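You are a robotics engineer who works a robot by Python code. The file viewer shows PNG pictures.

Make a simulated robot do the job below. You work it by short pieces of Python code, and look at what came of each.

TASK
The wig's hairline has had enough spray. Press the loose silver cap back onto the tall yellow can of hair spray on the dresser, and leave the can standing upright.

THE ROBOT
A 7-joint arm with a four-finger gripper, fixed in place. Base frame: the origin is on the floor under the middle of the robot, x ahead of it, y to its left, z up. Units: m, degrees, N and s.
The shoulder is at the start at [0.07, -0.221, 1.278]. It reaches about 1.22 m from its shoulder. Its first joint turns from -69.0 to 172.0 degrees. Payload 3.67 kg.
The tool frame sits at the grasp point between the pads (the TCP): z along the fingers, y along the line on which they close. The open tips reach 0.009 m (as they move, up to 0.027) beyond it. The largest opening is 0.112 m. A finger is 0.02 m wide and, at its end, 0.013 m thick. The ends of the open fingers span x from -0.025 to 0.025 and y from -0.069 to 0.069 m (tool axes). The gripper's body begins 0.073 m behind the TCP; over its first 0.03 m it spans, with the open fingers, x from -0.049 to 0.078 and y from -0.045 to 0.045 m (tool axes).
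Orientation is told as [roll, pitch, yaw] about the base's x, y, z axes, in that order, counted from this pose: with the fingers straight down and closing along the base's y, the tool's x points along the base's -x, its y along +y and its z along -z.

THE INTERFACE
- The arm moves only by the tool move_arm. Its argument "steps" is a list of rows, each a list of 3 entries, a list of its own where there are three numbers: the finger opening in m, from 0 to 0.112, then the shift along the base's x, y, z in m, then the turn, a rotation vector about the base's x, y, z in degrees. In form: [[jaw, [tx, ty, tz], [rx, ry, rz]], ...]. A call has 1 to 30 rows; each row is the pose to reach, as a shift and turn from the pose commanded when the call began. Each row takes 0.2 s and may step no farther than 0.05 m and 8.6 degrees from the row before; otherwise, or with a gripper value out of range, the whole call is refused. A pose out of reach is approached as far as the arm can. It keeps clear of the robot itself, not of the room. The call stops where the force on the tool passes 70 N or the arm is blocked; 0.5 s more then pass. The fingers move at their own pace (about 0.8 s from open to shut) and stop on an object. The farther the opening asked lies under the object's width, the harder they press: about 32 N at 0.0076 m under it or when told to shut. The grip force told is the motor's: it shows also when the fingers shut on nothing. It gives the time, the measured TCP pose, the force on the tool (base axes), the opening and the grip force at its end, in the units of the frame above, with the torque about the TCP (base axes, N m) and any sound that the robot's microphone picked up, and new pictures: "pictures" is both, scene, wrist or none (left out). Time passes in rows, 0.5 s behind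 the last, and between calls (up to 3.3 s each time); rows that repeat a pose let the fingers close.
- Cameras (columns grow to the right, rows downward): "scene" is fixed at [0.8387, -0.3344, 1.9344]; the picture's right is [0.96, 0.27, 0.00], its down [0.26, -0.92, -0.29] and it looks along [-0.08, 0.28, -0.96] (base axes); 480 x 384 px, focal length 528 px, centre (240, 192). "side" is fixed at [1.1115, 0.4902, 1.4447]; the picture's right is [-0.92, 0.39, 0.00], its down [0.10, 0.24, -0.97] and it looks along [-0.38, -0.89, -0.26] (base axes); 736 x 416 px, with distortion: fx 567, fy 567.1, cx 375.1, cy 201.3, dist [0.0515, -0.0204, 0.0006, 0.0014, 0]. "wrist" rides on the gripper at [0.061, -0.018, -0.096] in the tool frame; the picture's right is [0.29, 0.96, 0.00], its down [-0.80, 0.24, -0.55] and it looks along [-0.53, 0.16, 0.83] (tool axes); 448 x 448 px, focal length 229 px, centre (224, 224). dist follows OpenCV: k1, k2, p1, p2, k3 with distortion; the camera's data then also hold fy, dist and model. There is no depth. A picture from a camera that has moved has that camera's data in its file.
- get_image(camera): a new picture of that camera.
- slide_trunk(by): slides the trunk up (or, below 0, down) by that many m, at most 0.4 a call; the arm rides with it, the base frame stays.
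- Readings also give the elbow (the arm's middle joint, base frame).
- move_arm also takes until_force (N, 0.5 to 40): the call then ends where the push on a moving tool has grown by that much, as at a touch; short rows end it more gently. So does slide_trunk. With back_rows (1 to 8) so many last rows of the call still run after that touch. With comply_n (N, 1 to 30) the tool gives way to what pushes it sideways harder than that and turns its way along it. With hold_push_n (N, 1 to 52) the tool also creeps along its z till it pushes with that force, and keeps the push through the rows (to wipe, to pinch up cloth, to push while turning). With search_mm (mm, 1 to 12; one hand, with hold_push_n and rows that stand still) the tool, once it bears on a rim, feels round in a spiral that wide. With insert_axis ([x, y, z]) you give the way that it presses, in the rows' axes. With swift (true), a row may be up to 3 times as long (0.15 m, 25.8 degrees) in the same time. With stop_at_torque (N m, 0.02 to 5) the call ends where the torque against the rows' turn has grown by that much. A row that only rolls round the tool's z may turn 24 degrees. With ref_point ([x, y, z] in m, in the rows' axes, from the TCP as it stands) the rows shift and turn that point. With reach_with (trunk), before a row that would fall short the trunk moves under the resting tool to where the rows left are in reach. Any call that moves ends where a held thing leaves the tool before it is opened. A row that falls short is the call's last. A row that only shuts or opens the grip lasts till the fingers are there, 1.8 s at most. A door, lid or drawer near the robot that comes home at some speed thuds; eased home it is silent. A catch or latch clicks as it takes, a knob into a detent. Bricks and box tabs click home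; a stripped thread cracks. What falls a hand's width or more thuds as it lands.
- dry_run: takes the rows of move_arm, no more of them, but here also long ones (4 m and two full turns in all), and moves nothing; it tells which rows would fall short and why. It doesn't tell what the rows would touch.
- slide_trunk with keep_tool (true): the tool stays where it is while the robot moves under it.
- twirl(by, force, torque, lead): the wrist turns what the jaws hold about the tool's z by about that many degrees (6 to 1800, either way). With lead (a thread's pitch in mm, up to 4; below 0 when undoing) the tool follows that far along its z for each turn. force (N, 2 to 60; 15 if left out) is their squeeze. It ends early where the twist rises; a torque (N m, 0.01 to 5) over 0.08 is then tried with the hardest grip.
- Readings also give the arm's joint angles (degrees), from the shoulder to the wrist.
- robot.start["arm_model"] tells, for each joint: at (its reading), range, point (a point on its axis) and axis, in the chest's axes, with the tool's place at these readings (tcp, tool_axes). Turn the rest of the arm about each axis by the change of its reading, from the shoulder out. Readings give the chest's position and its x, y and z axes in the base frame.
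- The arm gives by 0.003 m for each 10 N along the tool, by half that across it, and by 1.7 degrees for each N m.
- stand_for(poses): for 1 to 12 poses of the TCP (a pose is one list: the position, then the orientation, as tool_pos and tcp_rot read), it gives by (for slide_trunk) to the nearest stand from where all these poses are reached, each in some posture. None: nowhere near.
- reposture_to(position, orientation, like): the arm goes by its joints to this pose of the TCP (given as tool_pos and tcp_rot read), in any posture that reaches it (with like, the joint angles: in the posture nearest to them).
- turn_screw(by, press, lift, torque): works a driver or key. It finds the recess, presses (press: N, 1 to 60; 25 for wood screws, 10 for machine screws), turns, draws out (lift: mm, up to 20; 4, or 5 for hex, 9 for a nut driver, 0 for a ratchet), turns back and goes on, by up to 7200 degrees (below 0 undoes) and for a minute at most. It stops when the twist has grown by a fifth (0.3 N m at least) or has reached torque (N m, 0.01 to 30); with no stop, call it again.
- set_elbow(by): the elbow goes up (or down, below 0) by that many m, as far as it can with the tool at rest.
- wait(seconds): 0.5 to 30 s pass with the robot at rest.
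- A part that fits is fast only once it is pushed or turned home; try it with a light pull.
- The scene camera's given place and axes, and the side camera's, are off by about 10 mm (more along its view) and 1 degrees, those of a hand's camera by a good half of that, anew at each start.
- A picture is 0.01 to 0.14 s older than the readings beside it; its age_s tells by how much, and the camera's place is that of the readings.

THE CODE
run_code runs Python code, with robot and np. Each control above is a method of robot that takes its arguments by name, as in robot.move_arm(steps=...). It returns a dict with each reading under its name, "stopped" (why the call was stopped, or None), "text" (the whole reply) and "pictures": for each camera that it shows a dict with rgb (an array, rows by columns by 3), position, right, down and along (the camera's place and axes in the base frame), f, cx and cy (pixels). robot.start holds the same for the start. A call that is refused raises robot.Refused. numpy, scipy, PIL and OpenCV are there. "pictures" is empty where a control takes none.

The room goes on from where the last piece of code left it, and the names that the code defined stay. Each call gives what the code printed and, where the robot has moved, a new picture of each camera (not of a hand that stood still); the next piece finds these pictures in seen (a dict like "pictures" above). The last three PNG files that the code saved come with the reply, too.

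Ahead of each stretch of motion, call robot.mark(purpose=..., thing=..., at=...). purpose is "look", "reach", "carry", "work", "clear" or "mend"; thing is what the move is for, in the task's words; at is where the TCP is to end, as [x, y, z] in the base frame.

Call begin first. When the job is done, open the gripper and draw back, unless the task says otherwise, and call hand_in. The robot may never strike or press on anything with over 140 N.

Request:
begin()

```text
The code runs in /workdir/runs/start0.
t: 0.0
tool_pos: [0.5605, -0.2064, 1.3154]
tcp_rot: [0.1, 0.1, 0.0]
contact_force: [-0.4, 0.1, 0.3]
moment: [0.01, -0.01, -0.03]
finger_gap: 0.112
gripper_force: 0.2
joint angles: [149.5, 48.3, 51.3, 121.3, 126.2, 82.0, -122.9]
elbow: [0.276, -0.5916, 1.5844]
trunk travel left (down, up): [-0.726, 0.114]
chest position: [0.0003, -0.0008, 1.2765]
chest axes: [[1.0, 0.0, -0.0001], [0.0, 1.0, 0.0005], [0.0001, -0.0005, 1.0]]
at 0 s; pictures: scene, wrist, side
```

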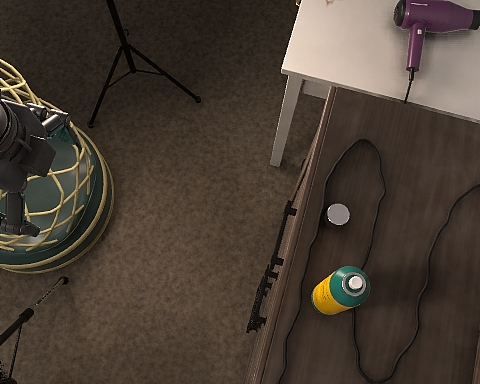

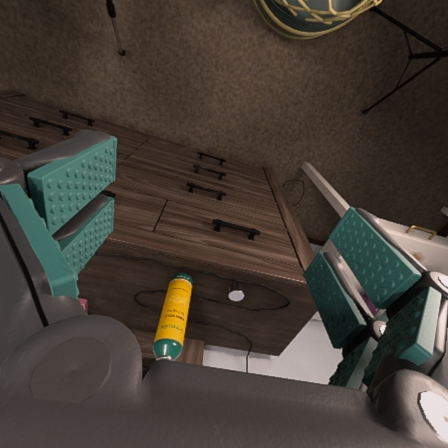

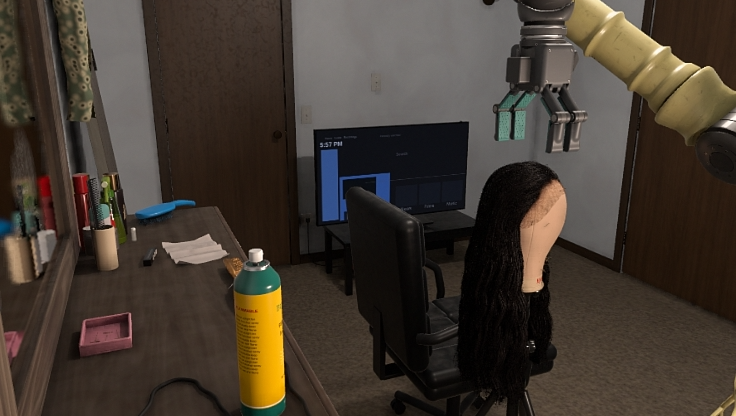

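```python
from PIL import Image
import cv2
print({k:(v if k not in('pictures',) else None) for k,v in robot.start.items()})
P=robot.start['pictures']
for k,p in P.items():
    print(k,{a:b for a,b in p.items() if a!='rgb'})
def crop(p,box,s,name):
    im=Image.fromarray(np.asarray(p['rgb']).astype(np.uint8)).crop(box)
    im=im.resize((im.width*s,im.height*s),Image.BICUBIC); im.save(name)
crop(P['scene'],(290,180,400,330),7,'a.png')
crop(P['wrist'],(140,260,270,380),7,'b.png')
crop(P['side'],(200,230,320,416),5,'c.png')
```

```text
{'stopped': None, 'text': 't: 0.0\ntool_pos: [0.5605, -0.2064, 1.3154]\ntcp_rot: [0.1, 0.1, 0.0]\ncontact_force: [-0.4, 0.1, 0.3]\nmoment: [0.01, -0.01, -0.03]\nfinger_gap: 0.112\ngripper_force: 0.2\njoint angles: [149.5, 48.3, 51.3, 121.3, 126.2, 82.0, -122.9]\nelbow: [0.276, -0.5916, 1.5844]\ntrunk travel left (down, up): [-0.726, 0.114]\nchest position: [0.0003, -0.0008, 1.2765]\nchest axes: [[1.0, 0.0, -0.0001], [0.0, 1.0, 0.0005], [0.0001, -0.0005, 1.0]]', 't': 0.0, 'tool_pos': [0.5605, -0.2064, 1.3154], 'tcp_rot': [0.1, 0.1, 0.0], 'contact_force': [-0.4, 0.1, 0.3], 'moment': [0.01, -0.01, -0.03], 'finger_gap': 0.112, 'gripper_force': 0.2, 'joint angles': [149.5, 48.3, 51.3, 121.3, 126.2, 82.0, -122.9], 'elbow': [0.276, -0.5916, 1.5844], 'trunk travel left (down, up)': [-0.726, 0.114], 'chest position': [0.0003, -0.0008, 1.2765], 'chest axes': [[1.0, 0.0, -0.0001], [0.0, 1.0, 0.0005], [0.0001, -0.0005, 1.0]], 'pictures': None, 'arm_model': {'at': [149.54, 48.34, 51.27, 121.31, 126.24, 81.96, -122.86], 'range': [[-66.0, 170.0], [-23.0, 147.0], [-147.0, 147.0], [2.0, 144.0], [-164.0, 164.0], [-115.0, 115.0], [-172.0, 172.0]], 'point': [[0.0698, -0.1356, 0.0002], [0.0698, -0.2209, 0.0002], [0.1224, -0.3374, 0.0897], [0.2755, -0.5902, 0.3051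], [0.3846, -0.476, 0.3051], [0.5602, -0.2047, 0.2594], [0.5602, -0.2048, 0.2044]], 'axis': [[0.0, -1.0, 0.0005], [0.8621, -0.0002, -0.5068], [0.3369, -0.7468, 0.5734], [-0.4357, 0.4163, 0.7981], [0.538, 0.8312, -0.1399], [-0.8396, 0.5433, -0.0009], [0.0007, -0.0006, -1.0]], 'slides': [False, False, False, False, False, False, False], 'tcp': [0.5603, -0.2048, 0.0379], 'tool_axes': [[-1.0, 0.0007, -0.0007], [0.0007, 1.0, -0.0006], [0.0007, -0.0006, -1.0]]}}
scene {'position': array([ 0.8387, -0.3344,  1.9344]), 'right': array([0.9624, 0.2715, 0.    ]), 'down': array([ 0.26  , -0.9215, -0.2884]), 'along': array([-0.0783,  0.2775, -0.9575]), 'f': 527.5, 'cx': 240.0, 'cy': 192.0, 'age_s': 0.047}
wrist {'position': array([ 0.4987, -0.2241,  1.412 ]), 'right': array([-0.2876,  0.9577, -0.    ]), 'down': array([0.7965, 0.2392, 0.5553]), 'along': array([ 0.5318,  0.1597, -0.8316]), 'f': 228.9, 'cx': 224.0, 'cy': 224.0, 'age_s': 0.051}
side {'position': array([1.1115, 0.4902, 1.4447]), 'right': array([-0.9188,  0.3947,  0.    ]), 'down': array([ 0.1022,  0.2379, -0.9659]), 'along': array([-0.3813, -0.8875, -0.2589]), 'f': 567.0, 'cx': 375.1, 'cy': 201.3, 'fy': 567.1, 'dist': array([ 0.0515, -0.0204,  0.0006,  0.0014,  0.    ]), 'model': 'radial', 'age_s': 0.019}
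at 0 s; pictures: a.png, b.png, c.png
```

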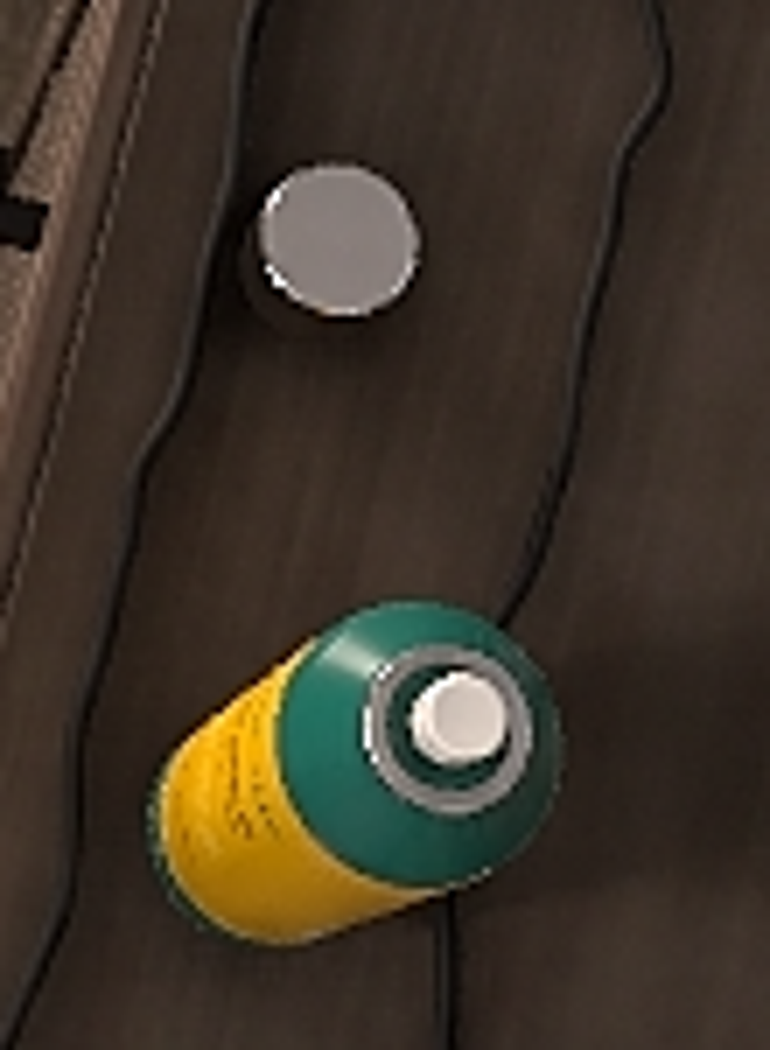

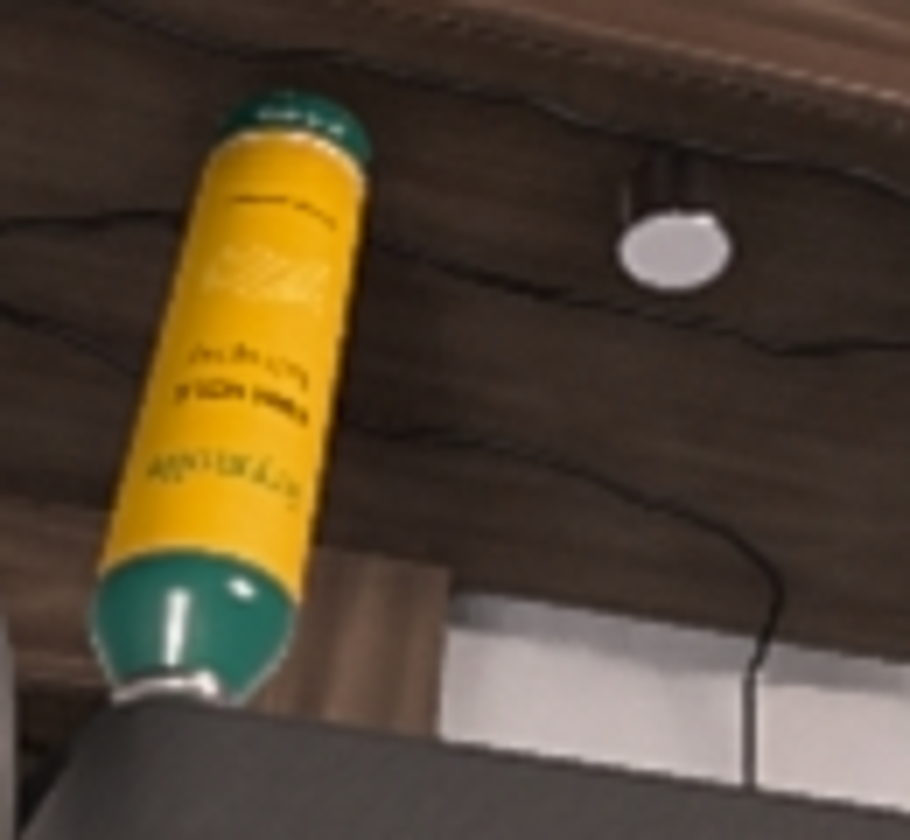

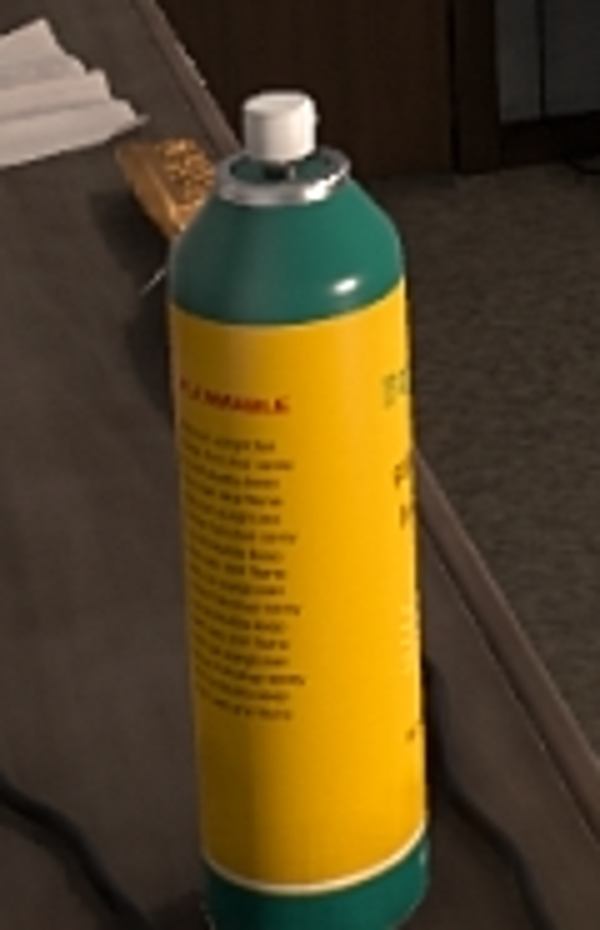

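```python
def ray(p,u,v):
    if 'dist' in p:
        K=np.array([[p['f'],0,p['cx']],[0,p['fy'],p['cy']],[0,0,1]])
        x,y=cv2.undistortPoints(np.array([[[u,v]]],float),K,np.array(p['dist'])).ravel()
    else: x,y=(u-p['cx'])/p['f'],(v-p['cy'])/p['f']
    d=np.array(p['along'])+x*np.array(p['right'])+y*np.array(p['down'])
    return np.array(p['position']),d/np.linalg.norm(d)
def proj(p,X):
    X=np.atleast_2d(X)-p['position']
    c=np.stack([X@p['right'],X@p['down'],X@p['along']],1)
    if 'dist' in p:
        K=np.array([[p['f'],0,p['cx']],[0,p['fy'],p['cy']],[0,0,1]])
        return cv2.projectPoints(c,np.zeros(3),np.zeros(3),K,np.array(p['dist']))[0].reshape(-1,2)
    return c[:,:2]/c[:,2:]*p['f']+[p['cx'],p['cy']]
def tri(rs):
    A=sum(np.eye(3)-np.outer(d,d) for o,d in rs); b=sum((np.eye(3)-np.outer(d,d))@o for o,d in rs)
    X=np.linalg.solve(A,b)
    return X,[round(np.linalg.norm(np.cross(X-o,d)),4) for o,d in rs]
def atz(r,z):
    o,d=r; return o+d*(z-o[2])/d[2]
print('nozzle',tri([ray(P['scene'],356.1,282.3),ray(P['side'],255.8,250.2)]))
print('ring',tri([ray(P['scene'],354,284.1),ray(P['side'],256.6,264.6)]))
print('ring3',tri([ray(P['scene'],354,284.1),ray(P['side'],256.6,264.6),ray(P['wrist'],140+166/7,260+703/7)]))
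print('cap',tri([ray(P['scene'],338.4,214.3),ray(P['wrist'],236.4,295.7)]))
print('can bottom',tri([ray(P['scene'],290+258/7,180+825/7),ray(P['wrist'],140+296/7,260+143/7)]))
for n in ['scene','side','wrist']:
    im=Image.fromarray((255*(np.asarray(P[n]['rgb'])/255.)**0.6).astype(np.uint8)); im.resize((im.width*2,im.height*2),Image.BICUBIC).save(n+'.png')
```

```text
nozzle (array([ 0.97496671, -0.20347782,  1.1938285 ]), [np.float64(0.0054), np.float64(0.0054)])
ring (array([ 0.97554562, -0.20322365,  1.17429257]), [np.float64(0.0049), np.float64(0.0049)])
ring3 (array([ 0.97697492, -0.20184805,  1.18207465]), [np.float64(0.0076), np.float64(0.0071), np.float64(0.0079)])
cap (array([ 0.94307304, -0.06116845,  1.02979218]), [np.float64(0.0033), np.float64(0.0033)])
can bottom (array([ 0.96100679, -0.20292028,  0.99950415]), [np.float64(0.005), np.float64(0.005)])
at 0 s; pictures: scene.png, side.png, wrist.png
```

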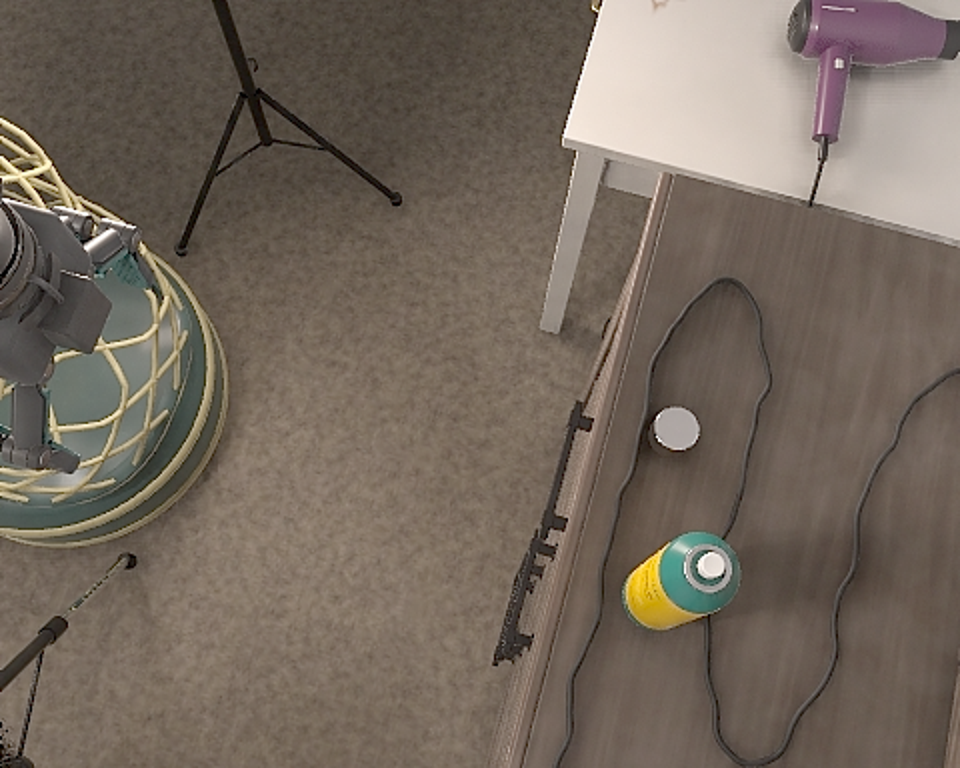

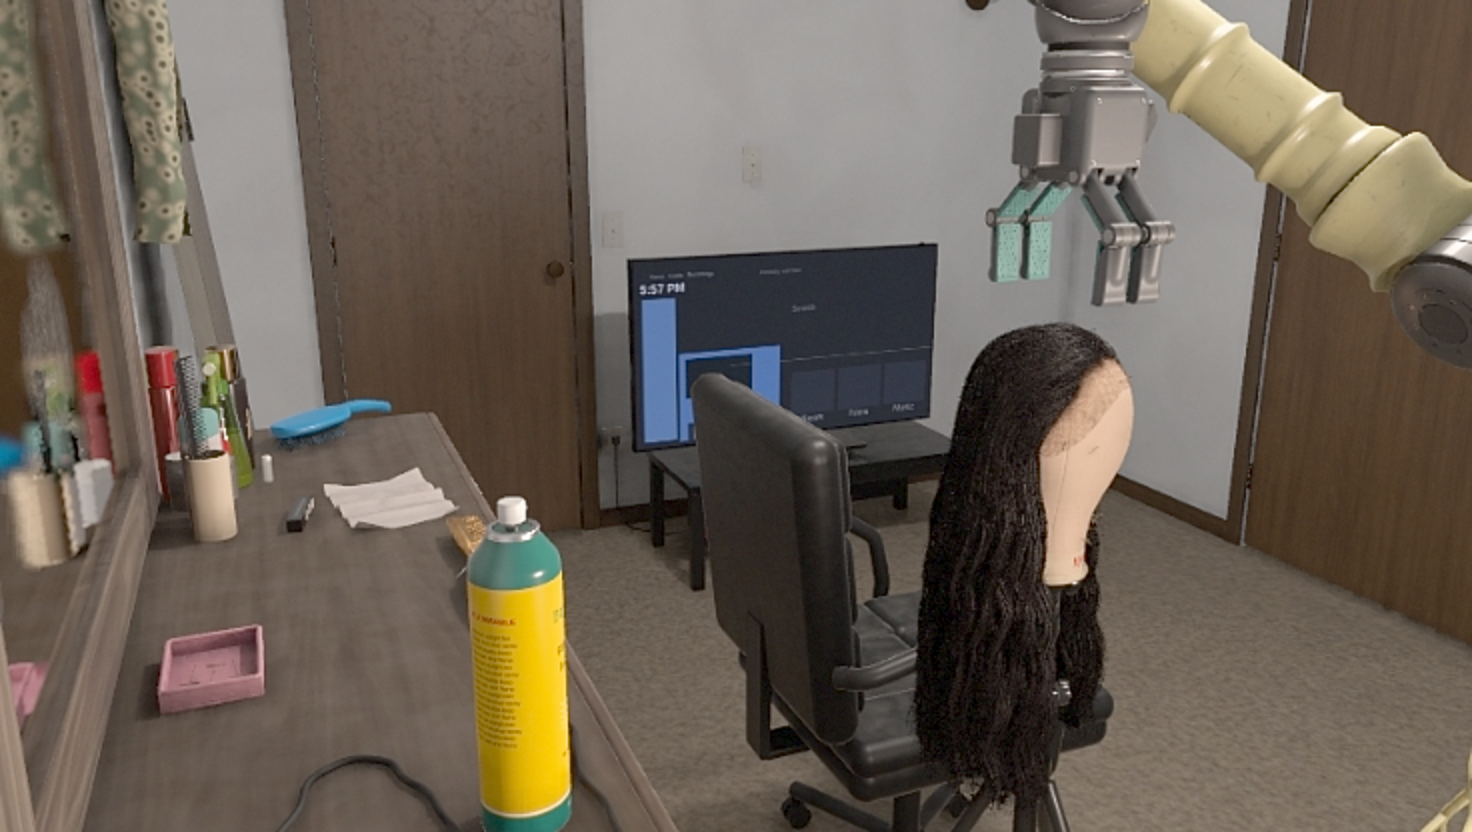

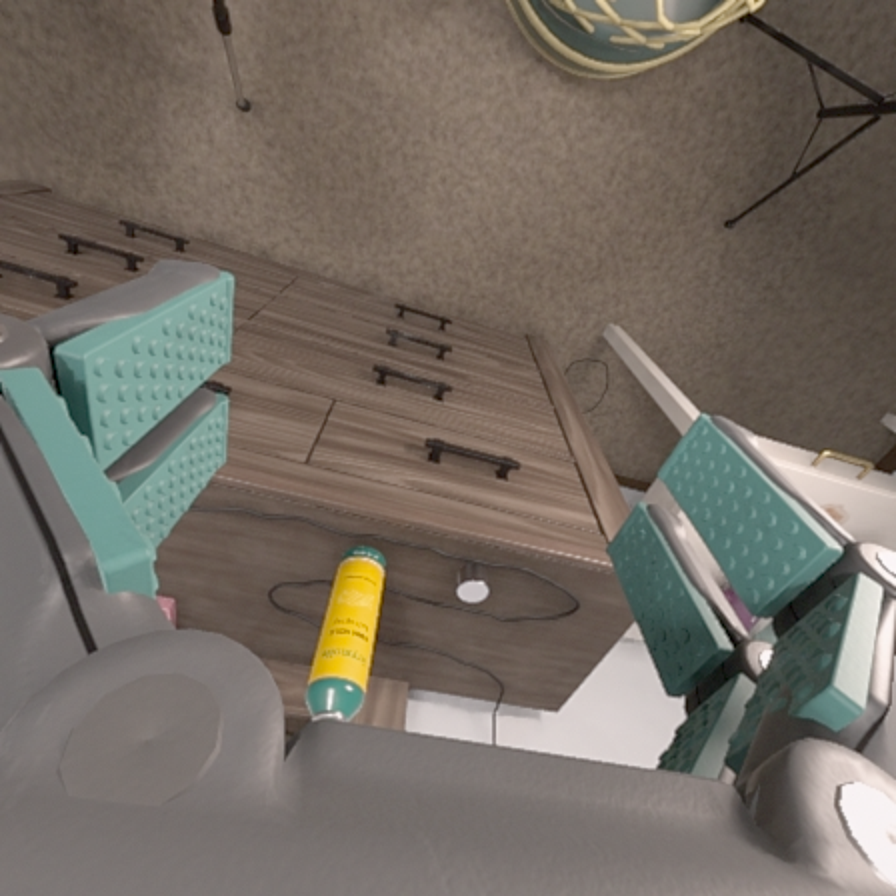

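```python
p0=np.array(robot.start['tool_pos'])
rows=[[0.08,list(np.array(t)-p0),[0,0,0]] for t in [(0.87,-0.085,1.20),(0.943,-0.061,1.09),(0.943,-0.061,1.02),(0.943,-0.07,1.27),(0.975,-0.203,1.27),(0.975,-0.203,1.19)]]
print(robot.dry_run(steps=rows)['text'])
print(robot.stand_for(poses=[[0.943,-0.061,1.02,0,0,0],[0.975,-0.203,1.28,0,0,0]])['text'])
def grab(cam,n=6):
    ims=[]
    for i in range(n):
        r=robot.get_image(camera=cam); p=r['pictures'][cam]; ims.append(np.asarray(p['rgb']).astype(float))
    q=dict(p); q['rgb']=np.mean(ims,0); return q
V0={c:grab(c,4) for c in ['scene','side','wrist']}
print(robot.get_image(camera='wrist')['text'])
print({a:b for a,b in V0['wrist'].items() if a!='rgb'})
```

```text
every row is in reach
by: 0.0
taken
{'position': array([ 0.4987, -0.2241,  1.412 ]), 'right': array([-0.2876,  0.9577, -0.    ]), 'down': array([0.7965, 0.2392, 0.5553]), 'along': array([ 0.5318,  0.1597, -0.8316]), 'f': 228.9, 'cx': 224.0, 'cy': 224.0, 'age_s': 0.051}
at 0 s; pictures: scene, wrist, side
```

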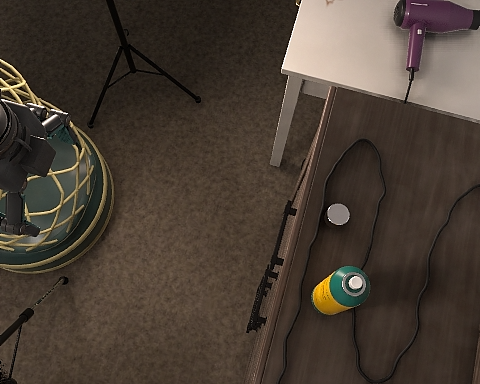

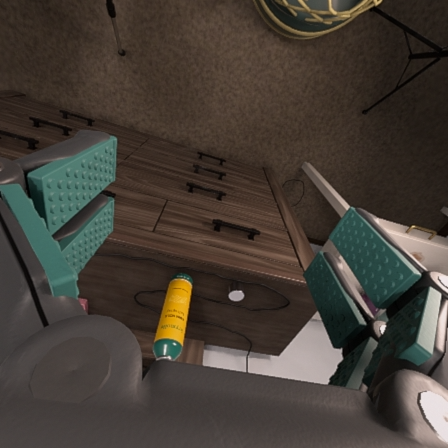

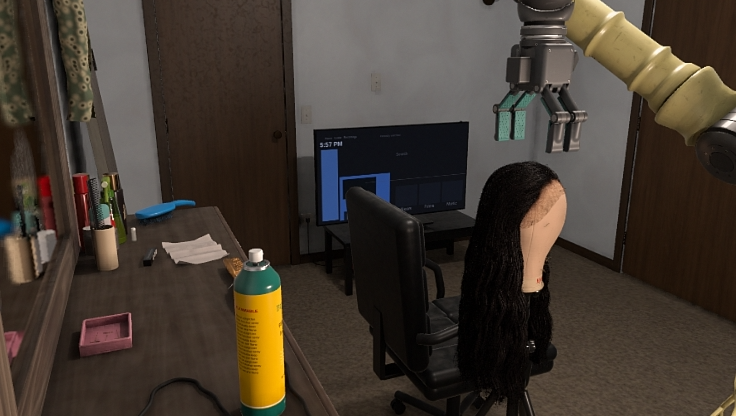

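```python
from scipy.spatial.transform import Rotation as Rot
cmd=p0.copy(); jaw=0.112
def path_rows(pts,n,j0,j1,rot=(0,0,0)):
    # Bezier through control points, eased
    pts=[np.array(p,float) for p in pts]
    def bez(t):
        q=pts
        while len(q)>1: q=[a*(1-t)+b*t for a,b in zip(q[:-1],q[1:])]
        return q[0]
    T=np.linspace(0,1,400); C=np.array([bez(t) for t in T]); S=np.r_[0,np.cumsum(np.linalg.norm(np.diff(C,axis=0),axis=1))]
    rows=[]
    for i in range(1,n+1):
        s=0.5-0.5*np.cos(np.pi*i/n); s=0.7*s+0.3*i/n
        p=bez(np.interp(s*S[-1],S,T))
        rows.append([float(j0+(j1-j0)*min(1,i/max(1,n*0.6))),[float(x) for x in p-pts[0]],[float(x*s) for x in rot]])
    return rows
def go(ctrl,n,j=None,rot=(0,0,0),**kw):
    global cmd,jaw
    j=jaw if j is None else j
    r=robot.move_arm(steps=path_rows([cmd]+list(ctrl),n,jaw,j,rot),**kw)
    cmd=np.array(ctrl[-1],float) if r['stopped'] is None else np.array(r['tool_pos']); jaw=j
    print(r['text']); return r
robot.mark(purpose='reach',thing='silver cap',at=[0.938,-0.062,1.12])
r1=go([(0.88,-0.07,1.25),(0.938,-0.062,1.12)],14,0.075)
V1={c:grab(c,4) for c in ['scene','side','wrist']}
def big(p,name,s=2,box=None,g=0.7):
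    im=Image.fromarray((255*(np.asarray(p['rgb'])/255.)**g).astype(np.uint8))
    if box: im=im.crop(box)
    im.resize((im.width*s,im.height*s),Image.BICUBIC).save(name)
big(V1['wrist'],'a.png')
```

```text
t: 3.3
tool_pos: [0.9401, -0.0604, 1.1223]
tcp_rot: [0.1, 0.2, 0.0]
contact_force: [-0.4, 0.8, 0.4]
moment: [0.02, -0.02, 0.03]
finger_gap: 0.0764
gripper_force: 0.1
joint angles: [112.4, 14.4, 53.3, 64.1, 124.2, 74.5, -142.3]
elbow: [0.5537, -0.3213, 1.4536]
joints allow a turn about the tool's z of: [330.0, -30.0]
trunk travel left (down, up): [-0.726, 0.114]
chest position: [0.0005, -0.0005, 1.2768]
chest axes: [[1.0, 0.0, -0.0003], [0.0, 1.0, 0.0002], [0.0003, -0.0002, 1.0]]
at 3 s; pictures: scene, wrist, side, a.png
```

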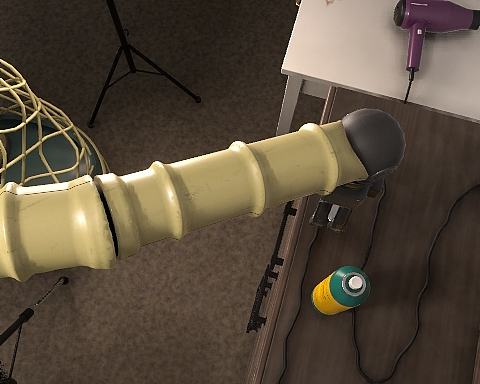

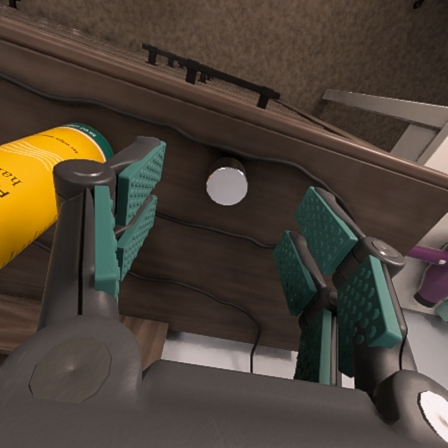

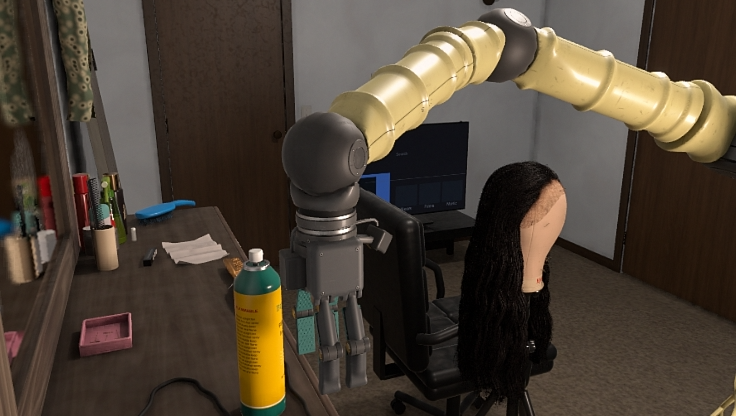

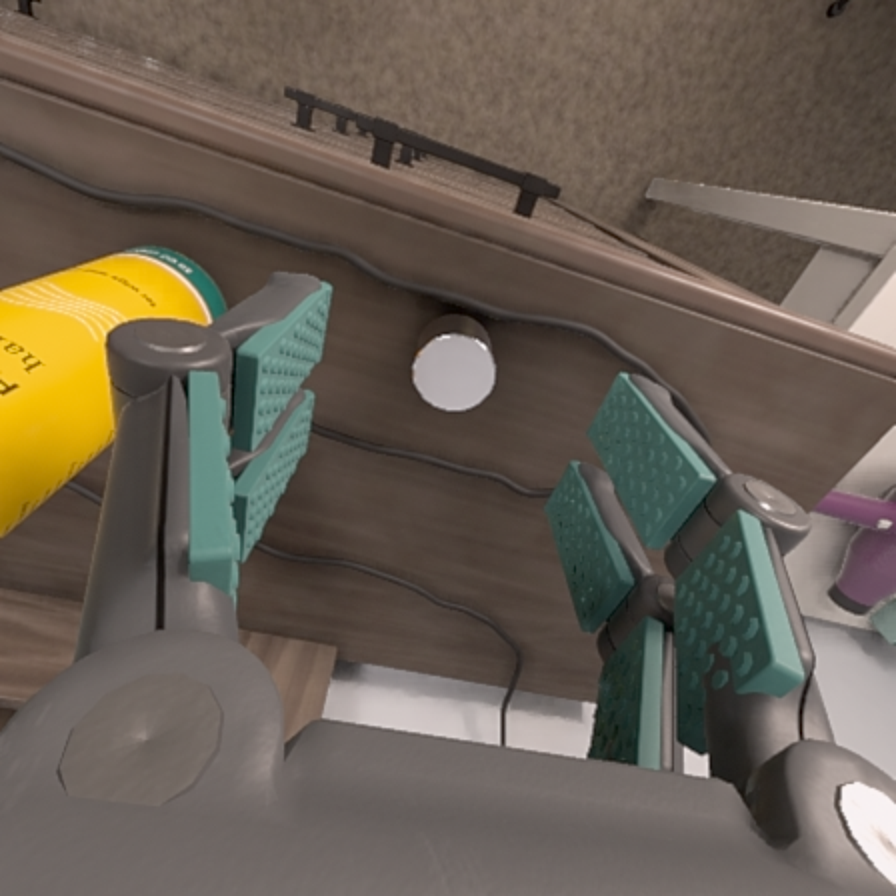

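```python
print({a:b for a,b in V1['wrist'].items() if a!='rgb'})
print(tri([ray(V0['wrist'],236.4,295.7),ray(V1['wrist'],227.1,186.2)]))
print(tri([ray(V0['wrist'],236.4,295.7),ray(V1['wrist'],227.1,186.2),ray(P['scene'],338.4,214.3)]))
big(V1['wrist'],'a.png',6,(90,125,260,295))
big(V1['wrist'],'b.png',6,(260,170,400,330))
im=Image.new('RGB',(1400,900))
big(V0['wrist'],'t1.png',5,(10,120,130,290)); big(V0['wrist'],'t2.png',5,(290,195,440,365))
im.paste(Image.open('t1.png'),(0,0)); im.paste(Image.open('t2.png'),(600,0)); 
import os; os.remove('t1.png'); os.remove('t2.png'); im.save('c.png')
```

```text
{'position': array([ 0.8791, -0.0785,  1.2183]), 'right': array([-2.867e-01,  9.580e-01,  1.000e-04]), 'down': array([0.7982, 0.2388, 0.5529]), 'along': array([ 0.5296,  0.1587, -0.8332]), 'f': 228.9, 'cx': 224.0, 'cy': 224.0, 'age_s': 0.046}
(array([ 0.9684206 , -0.0484298 ,  1.00859149]), [np.float64(0.0001), np.float64(0.0001)])
(array([ 0.95041013, -0.05688303,  1.02726919]), [np.float64(0.0027), np.float64(0.0106), np.float64(0.0093)])
at 3 s; pictures: a.png, b.png, c.png
```

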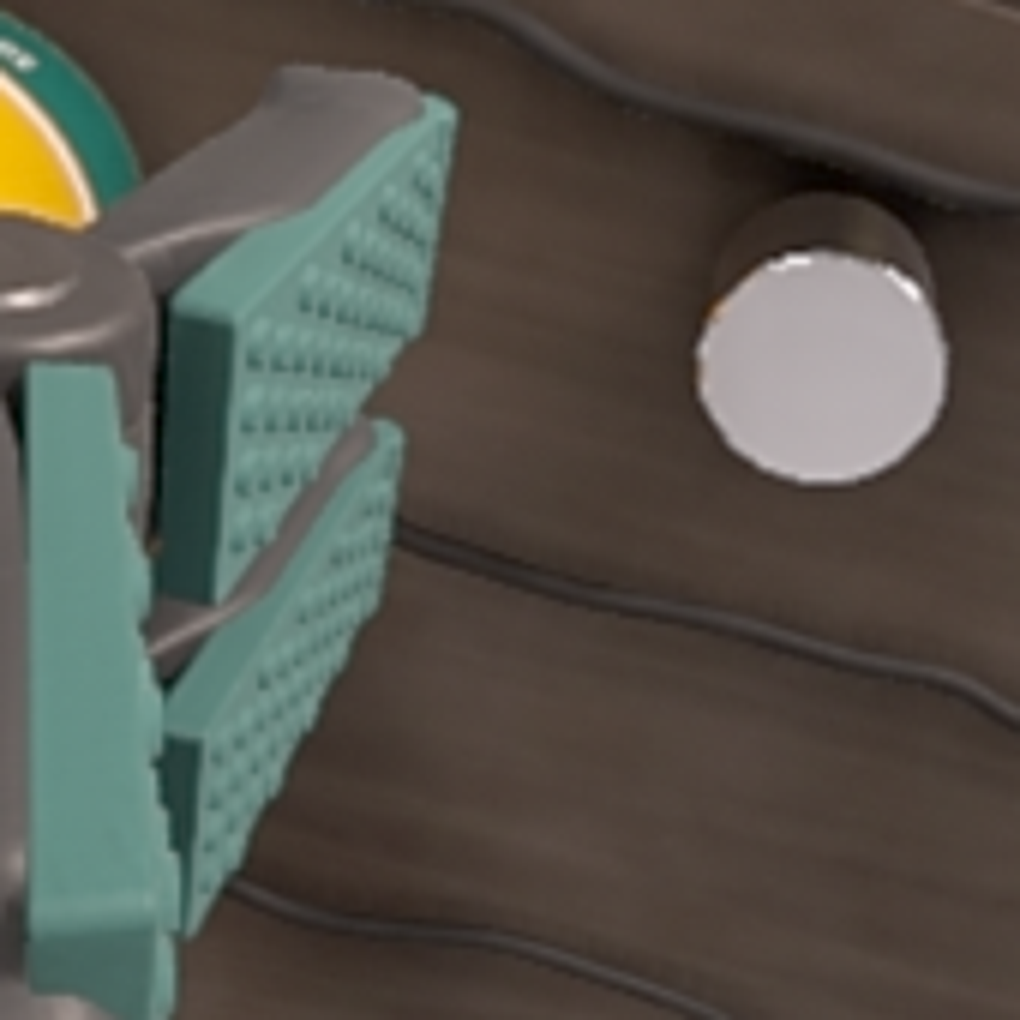

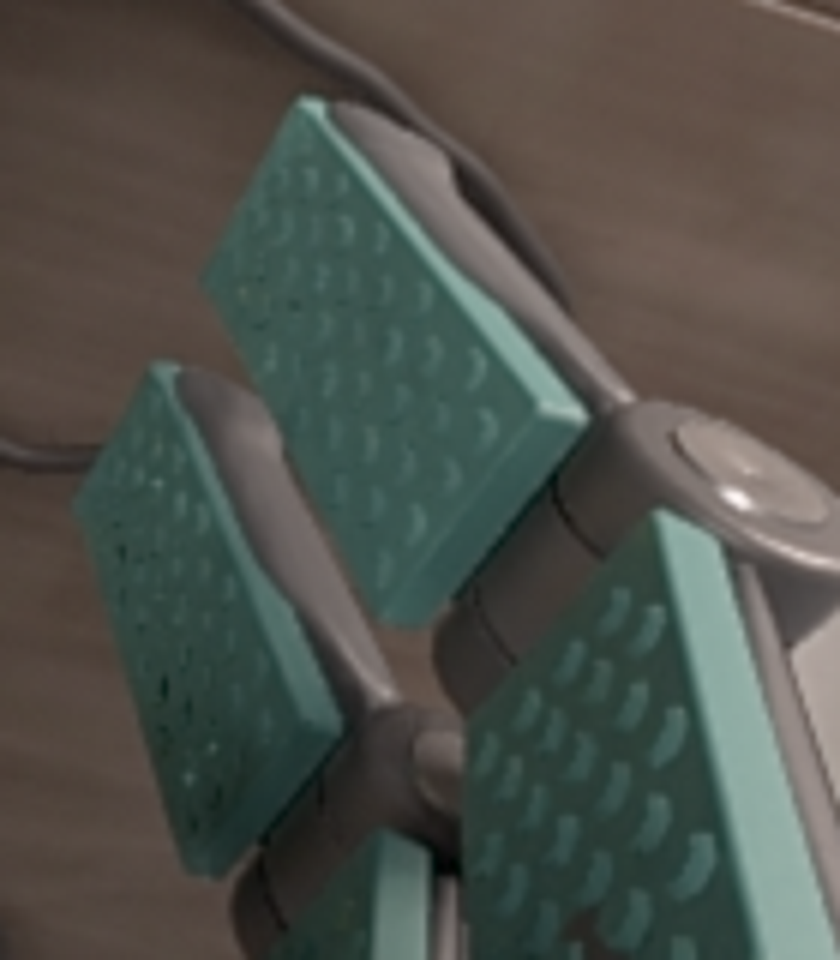

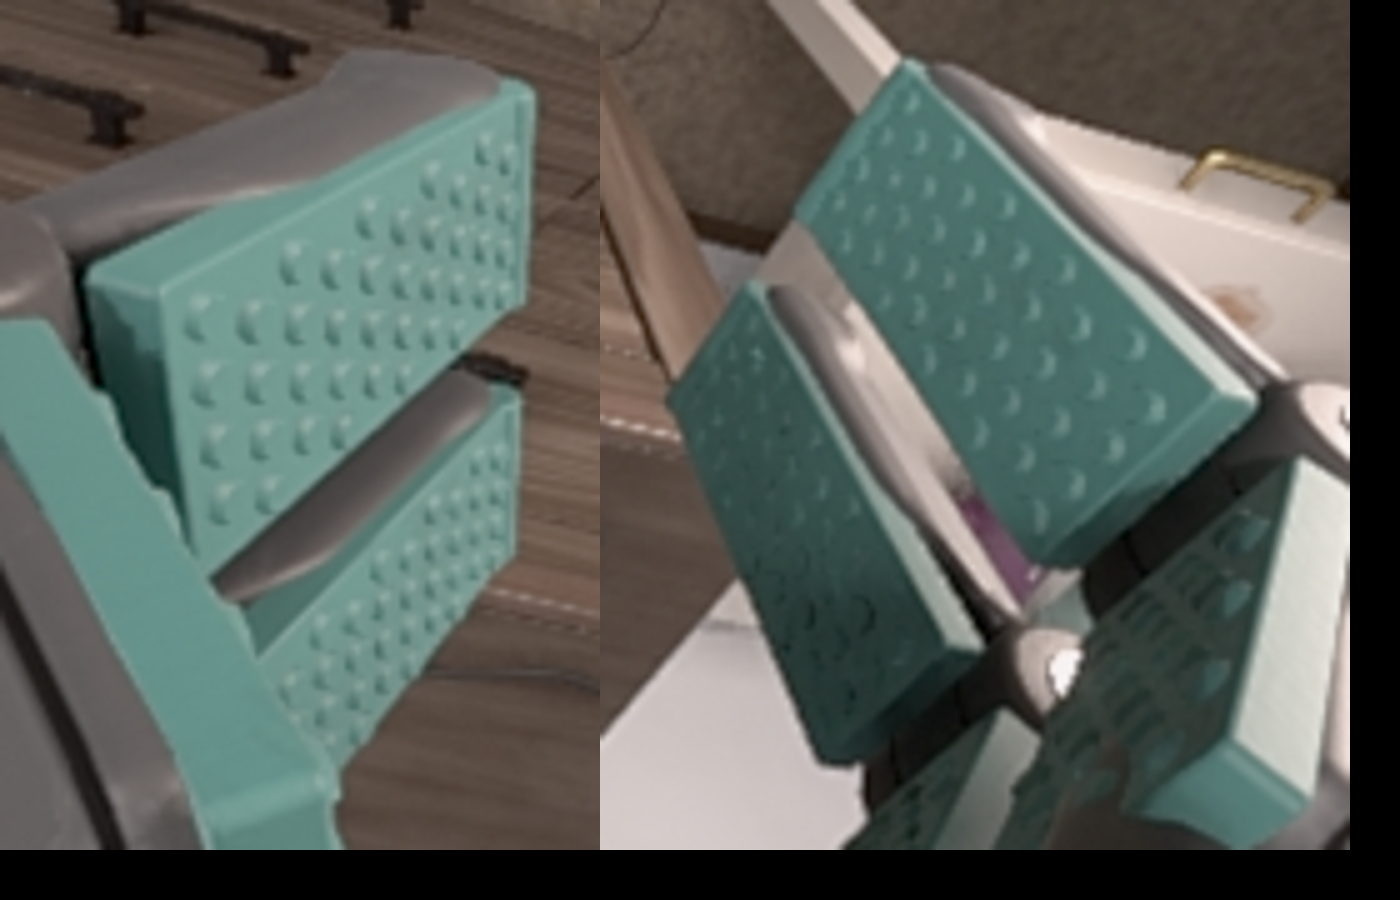

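```python
from scipy.optimize import least_squares
R0=np.diag([-1.,1,-1])
def toolR(rot): return Rot.from_euler('xyz',rot,degrees=True).as_matrix()@R0
def camR(p): return np.stack([p['right'],p['down'],p['along']],1)
for p,r in [(V0['wrist'],robot.start),(V1['wrist'],r1)]:
    R=toolR(r['tcp_rot']); print(R.T@(p['position']-r['tool_pos']), (R.T@camR(p)).T.round(4).tolist())
R=toolR(r1['tcp_rot']); Ra=toolR(robot.start['tcp_rot'])
c_nom=(R.T@(V1['wrist']['position']-r1['tool_pos'])+Ra.T@(V0['wrist']['position']-p0))/2
Rc_nom=Rot.from_matrix([R.T@camR(V1['wrist']),Ra.T@camR(V0['wrist'])]).mean().as_matrix()
obs=[]
def add(v,side,end,off,s,pts):
    for k,pt in enumerate(pts): obs.append((v,side,end,k,np.array(off)+np.array(pt)/s))
add(1,-1,0,(90,125),6,[(458,106),(421,334),(404,428),(379,606)])
add(1,-1,1,(90,125),6,[(234,322),(214,603),(202,738),(188,938)])
add(1,1,0,(260,170),6,[(301,97),(199,283),(156,361),(73,512)])
add(1,1,1,(260,170),6,[(540,410),(381,618),(305,722),(187,872)])
add(0,-1,0,(10,120),5,[(535,88),(526,303),(522,392),(516,556)])
add(0,-1,1,(10,120),5,[(163,293)])
add(0,1,0,(170,195),5,[(903,60),(795,213),(750,280),(666,397)])
add(0,1,1,(170,195),5,[(1219,392),(1040,563),(948,645),(818,762)])
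gaps=[0.112,0.0764]
def padres(x):
    c=c_nom+x[:3]; Rc=Rot.from_rotvec(x[3:6]).as_matrix()@Rc_nom
    z0,z1,L,xo,xi,dg=x[6:12]; res=[]
    for v,side,end,k,uv in obs:
        X=np.array([[xo,xi,-xi,-xo][k],side*(gaps[v]/2+dg),[z0,z1][v]-end*L])
        q=Rc.T@(X-c); res+=list((q[:2]/q[2]*228.9+224-uv)/0.6)
    return np.r_[res,x[:3]/0.005,x[3:6]/0.01,(z0-0.009)/0.0007,(xo-0.025)/0.0005,(xi-0.005)/0.001,dg/0.001]
s=least_squares(padres,np.r_[np.zeros(6),0.009,0.022,0.04,0.025,0.005,0],x_scale=0.001)
print(s.x.round(4),np.degrees(s.x[3:6]),np.sqrt(np.mean(s.fun**2)))
print(np.sqrt(np.diag(np.linalg.inv(s.jac.T@s.jac))).round(4))
xc=s.x.copy()
def fix(p,x=None):
    x=xc if x is None else x
    Rt=camR(p)@Rc_nom.T; q=dict(p)
    q['position']=p['position']+Rt@x[:3]; M=Rt@Rot.from_rotvec(x[3:6]).as_matrix()@Rc_nom
    q['right'],q['down'],q['along']=M.T; return q
print(tri([ray(fix(V0['wrist']),236.4,295.7),ray(fix(V1['wrist']),227.1,186.2)]))
print(tri([ray(fix(V0['wrist']),236.4,295.7),ray(fix(V1['wrist']),227.1,186.2),ray(P['scene'],338.4,214.3)]))
```

```text
[ 0.0619685  -0.01753156 -0.09652274] [[0.2876, 0.9577, 0.0022], [-0.7955, 0.2402, -0.5563], [-0.5333, 0.1582, 0.8309]]
[ 0.06133473 -0.01793279 -0.09581793] [[0.2867, 0.958, 0.0026], [-0.7963, 0.2398, -0.5553], [-0.5325, 0.1572, 0.8316]]
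[-0.0018 -0.0004  0.0016  0.0144  0.0181  0.0037  0.009   0.0221  0.0468
  0.025   0.0053  0.0019] [0.82452131 1.03689183 0.21401011] 1.642770468904872
[0.0004 0.0003 0.0009 0.0021 0.0024 0.0016 0.0007 0.0007 0.0003 0.0002
 0.0001 0.0003]
(array([ 0.97492934, -0.05086973,  0.98534461]), [np.float64(0.0012), np.float64(0.0012)])
(array([ 0.95356838, -0.05736457,  1.00954   ]), [np.float64(0.0048), np.float64(0.0111), np.float64(0.0078)])
at 3 s; pictures: none, as the robot has not moved
```

```python
print(padres(xc)[:-10].reshape(-1,2).round(1).tolist())
def ortho(p,z,x0=0.85,x1=1.35,y0=-0.45,y1=0.25,res=0.001):
    xs=np.arange(x0,x1,res); ys=np.arange(y1,y0,-res)
    X,Y=np.meshgrid(xs,ys); uv=proj(p,np.stack([X.ravel(),Y.ravel(),np.full(X.size,z)],1)).reshape(*X.shape,2).astype(np.float32)-0.5
    return cv2.remap(np.asarray(p['rgb']).astype(np.float32),uv[...,0],uv[...,1],cv2.INTER_CUBIC)
o=np.concatenate([ortho(p,0.96) for p in [V0['scene'],fix(V0['wrist']),fix(V1['wrist']),V0['side']]],1)
Image.fromarray((255*np.clip(o/255,0,1)**0.55).astype(np.uint8)).save('a.png')
big(V0['side'],'b.png',8,(480,40,600,160),0.6)
big(V1['side'],'c.png',7,(270,240,400,400),0.5)
```

```text
[[-3.8, 1.0], [-2.5, -2.2], [-2.0, -0.0], [-2.1, -2.5], [2.4, -0.8], [1.5, 2.5], [2.0, 0.9], [1.5, 1.9], [0.5, 0.8], [2.1, -1.3], [1.4, 0.6], [3.2, -1.8], [-1.6, -2.3], [-2.0, 1.0], [-1.0, -0.2], [-0.6, 2.4], [-1.1, 1.4], [-0.8, -1.9], [-0.7, 0.1], [-0.8, -2.9], [2.0, -0.8], [-0.9, -0.9], [1.4, -1.7], [0.4, -0.3], [1.9, 0.1], [-0.7, -1.6], [-2.5, 1.6], [0.8, 1.0], [0.8, 4.3]]
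at 3 s; pictures: b.png, c.png
```

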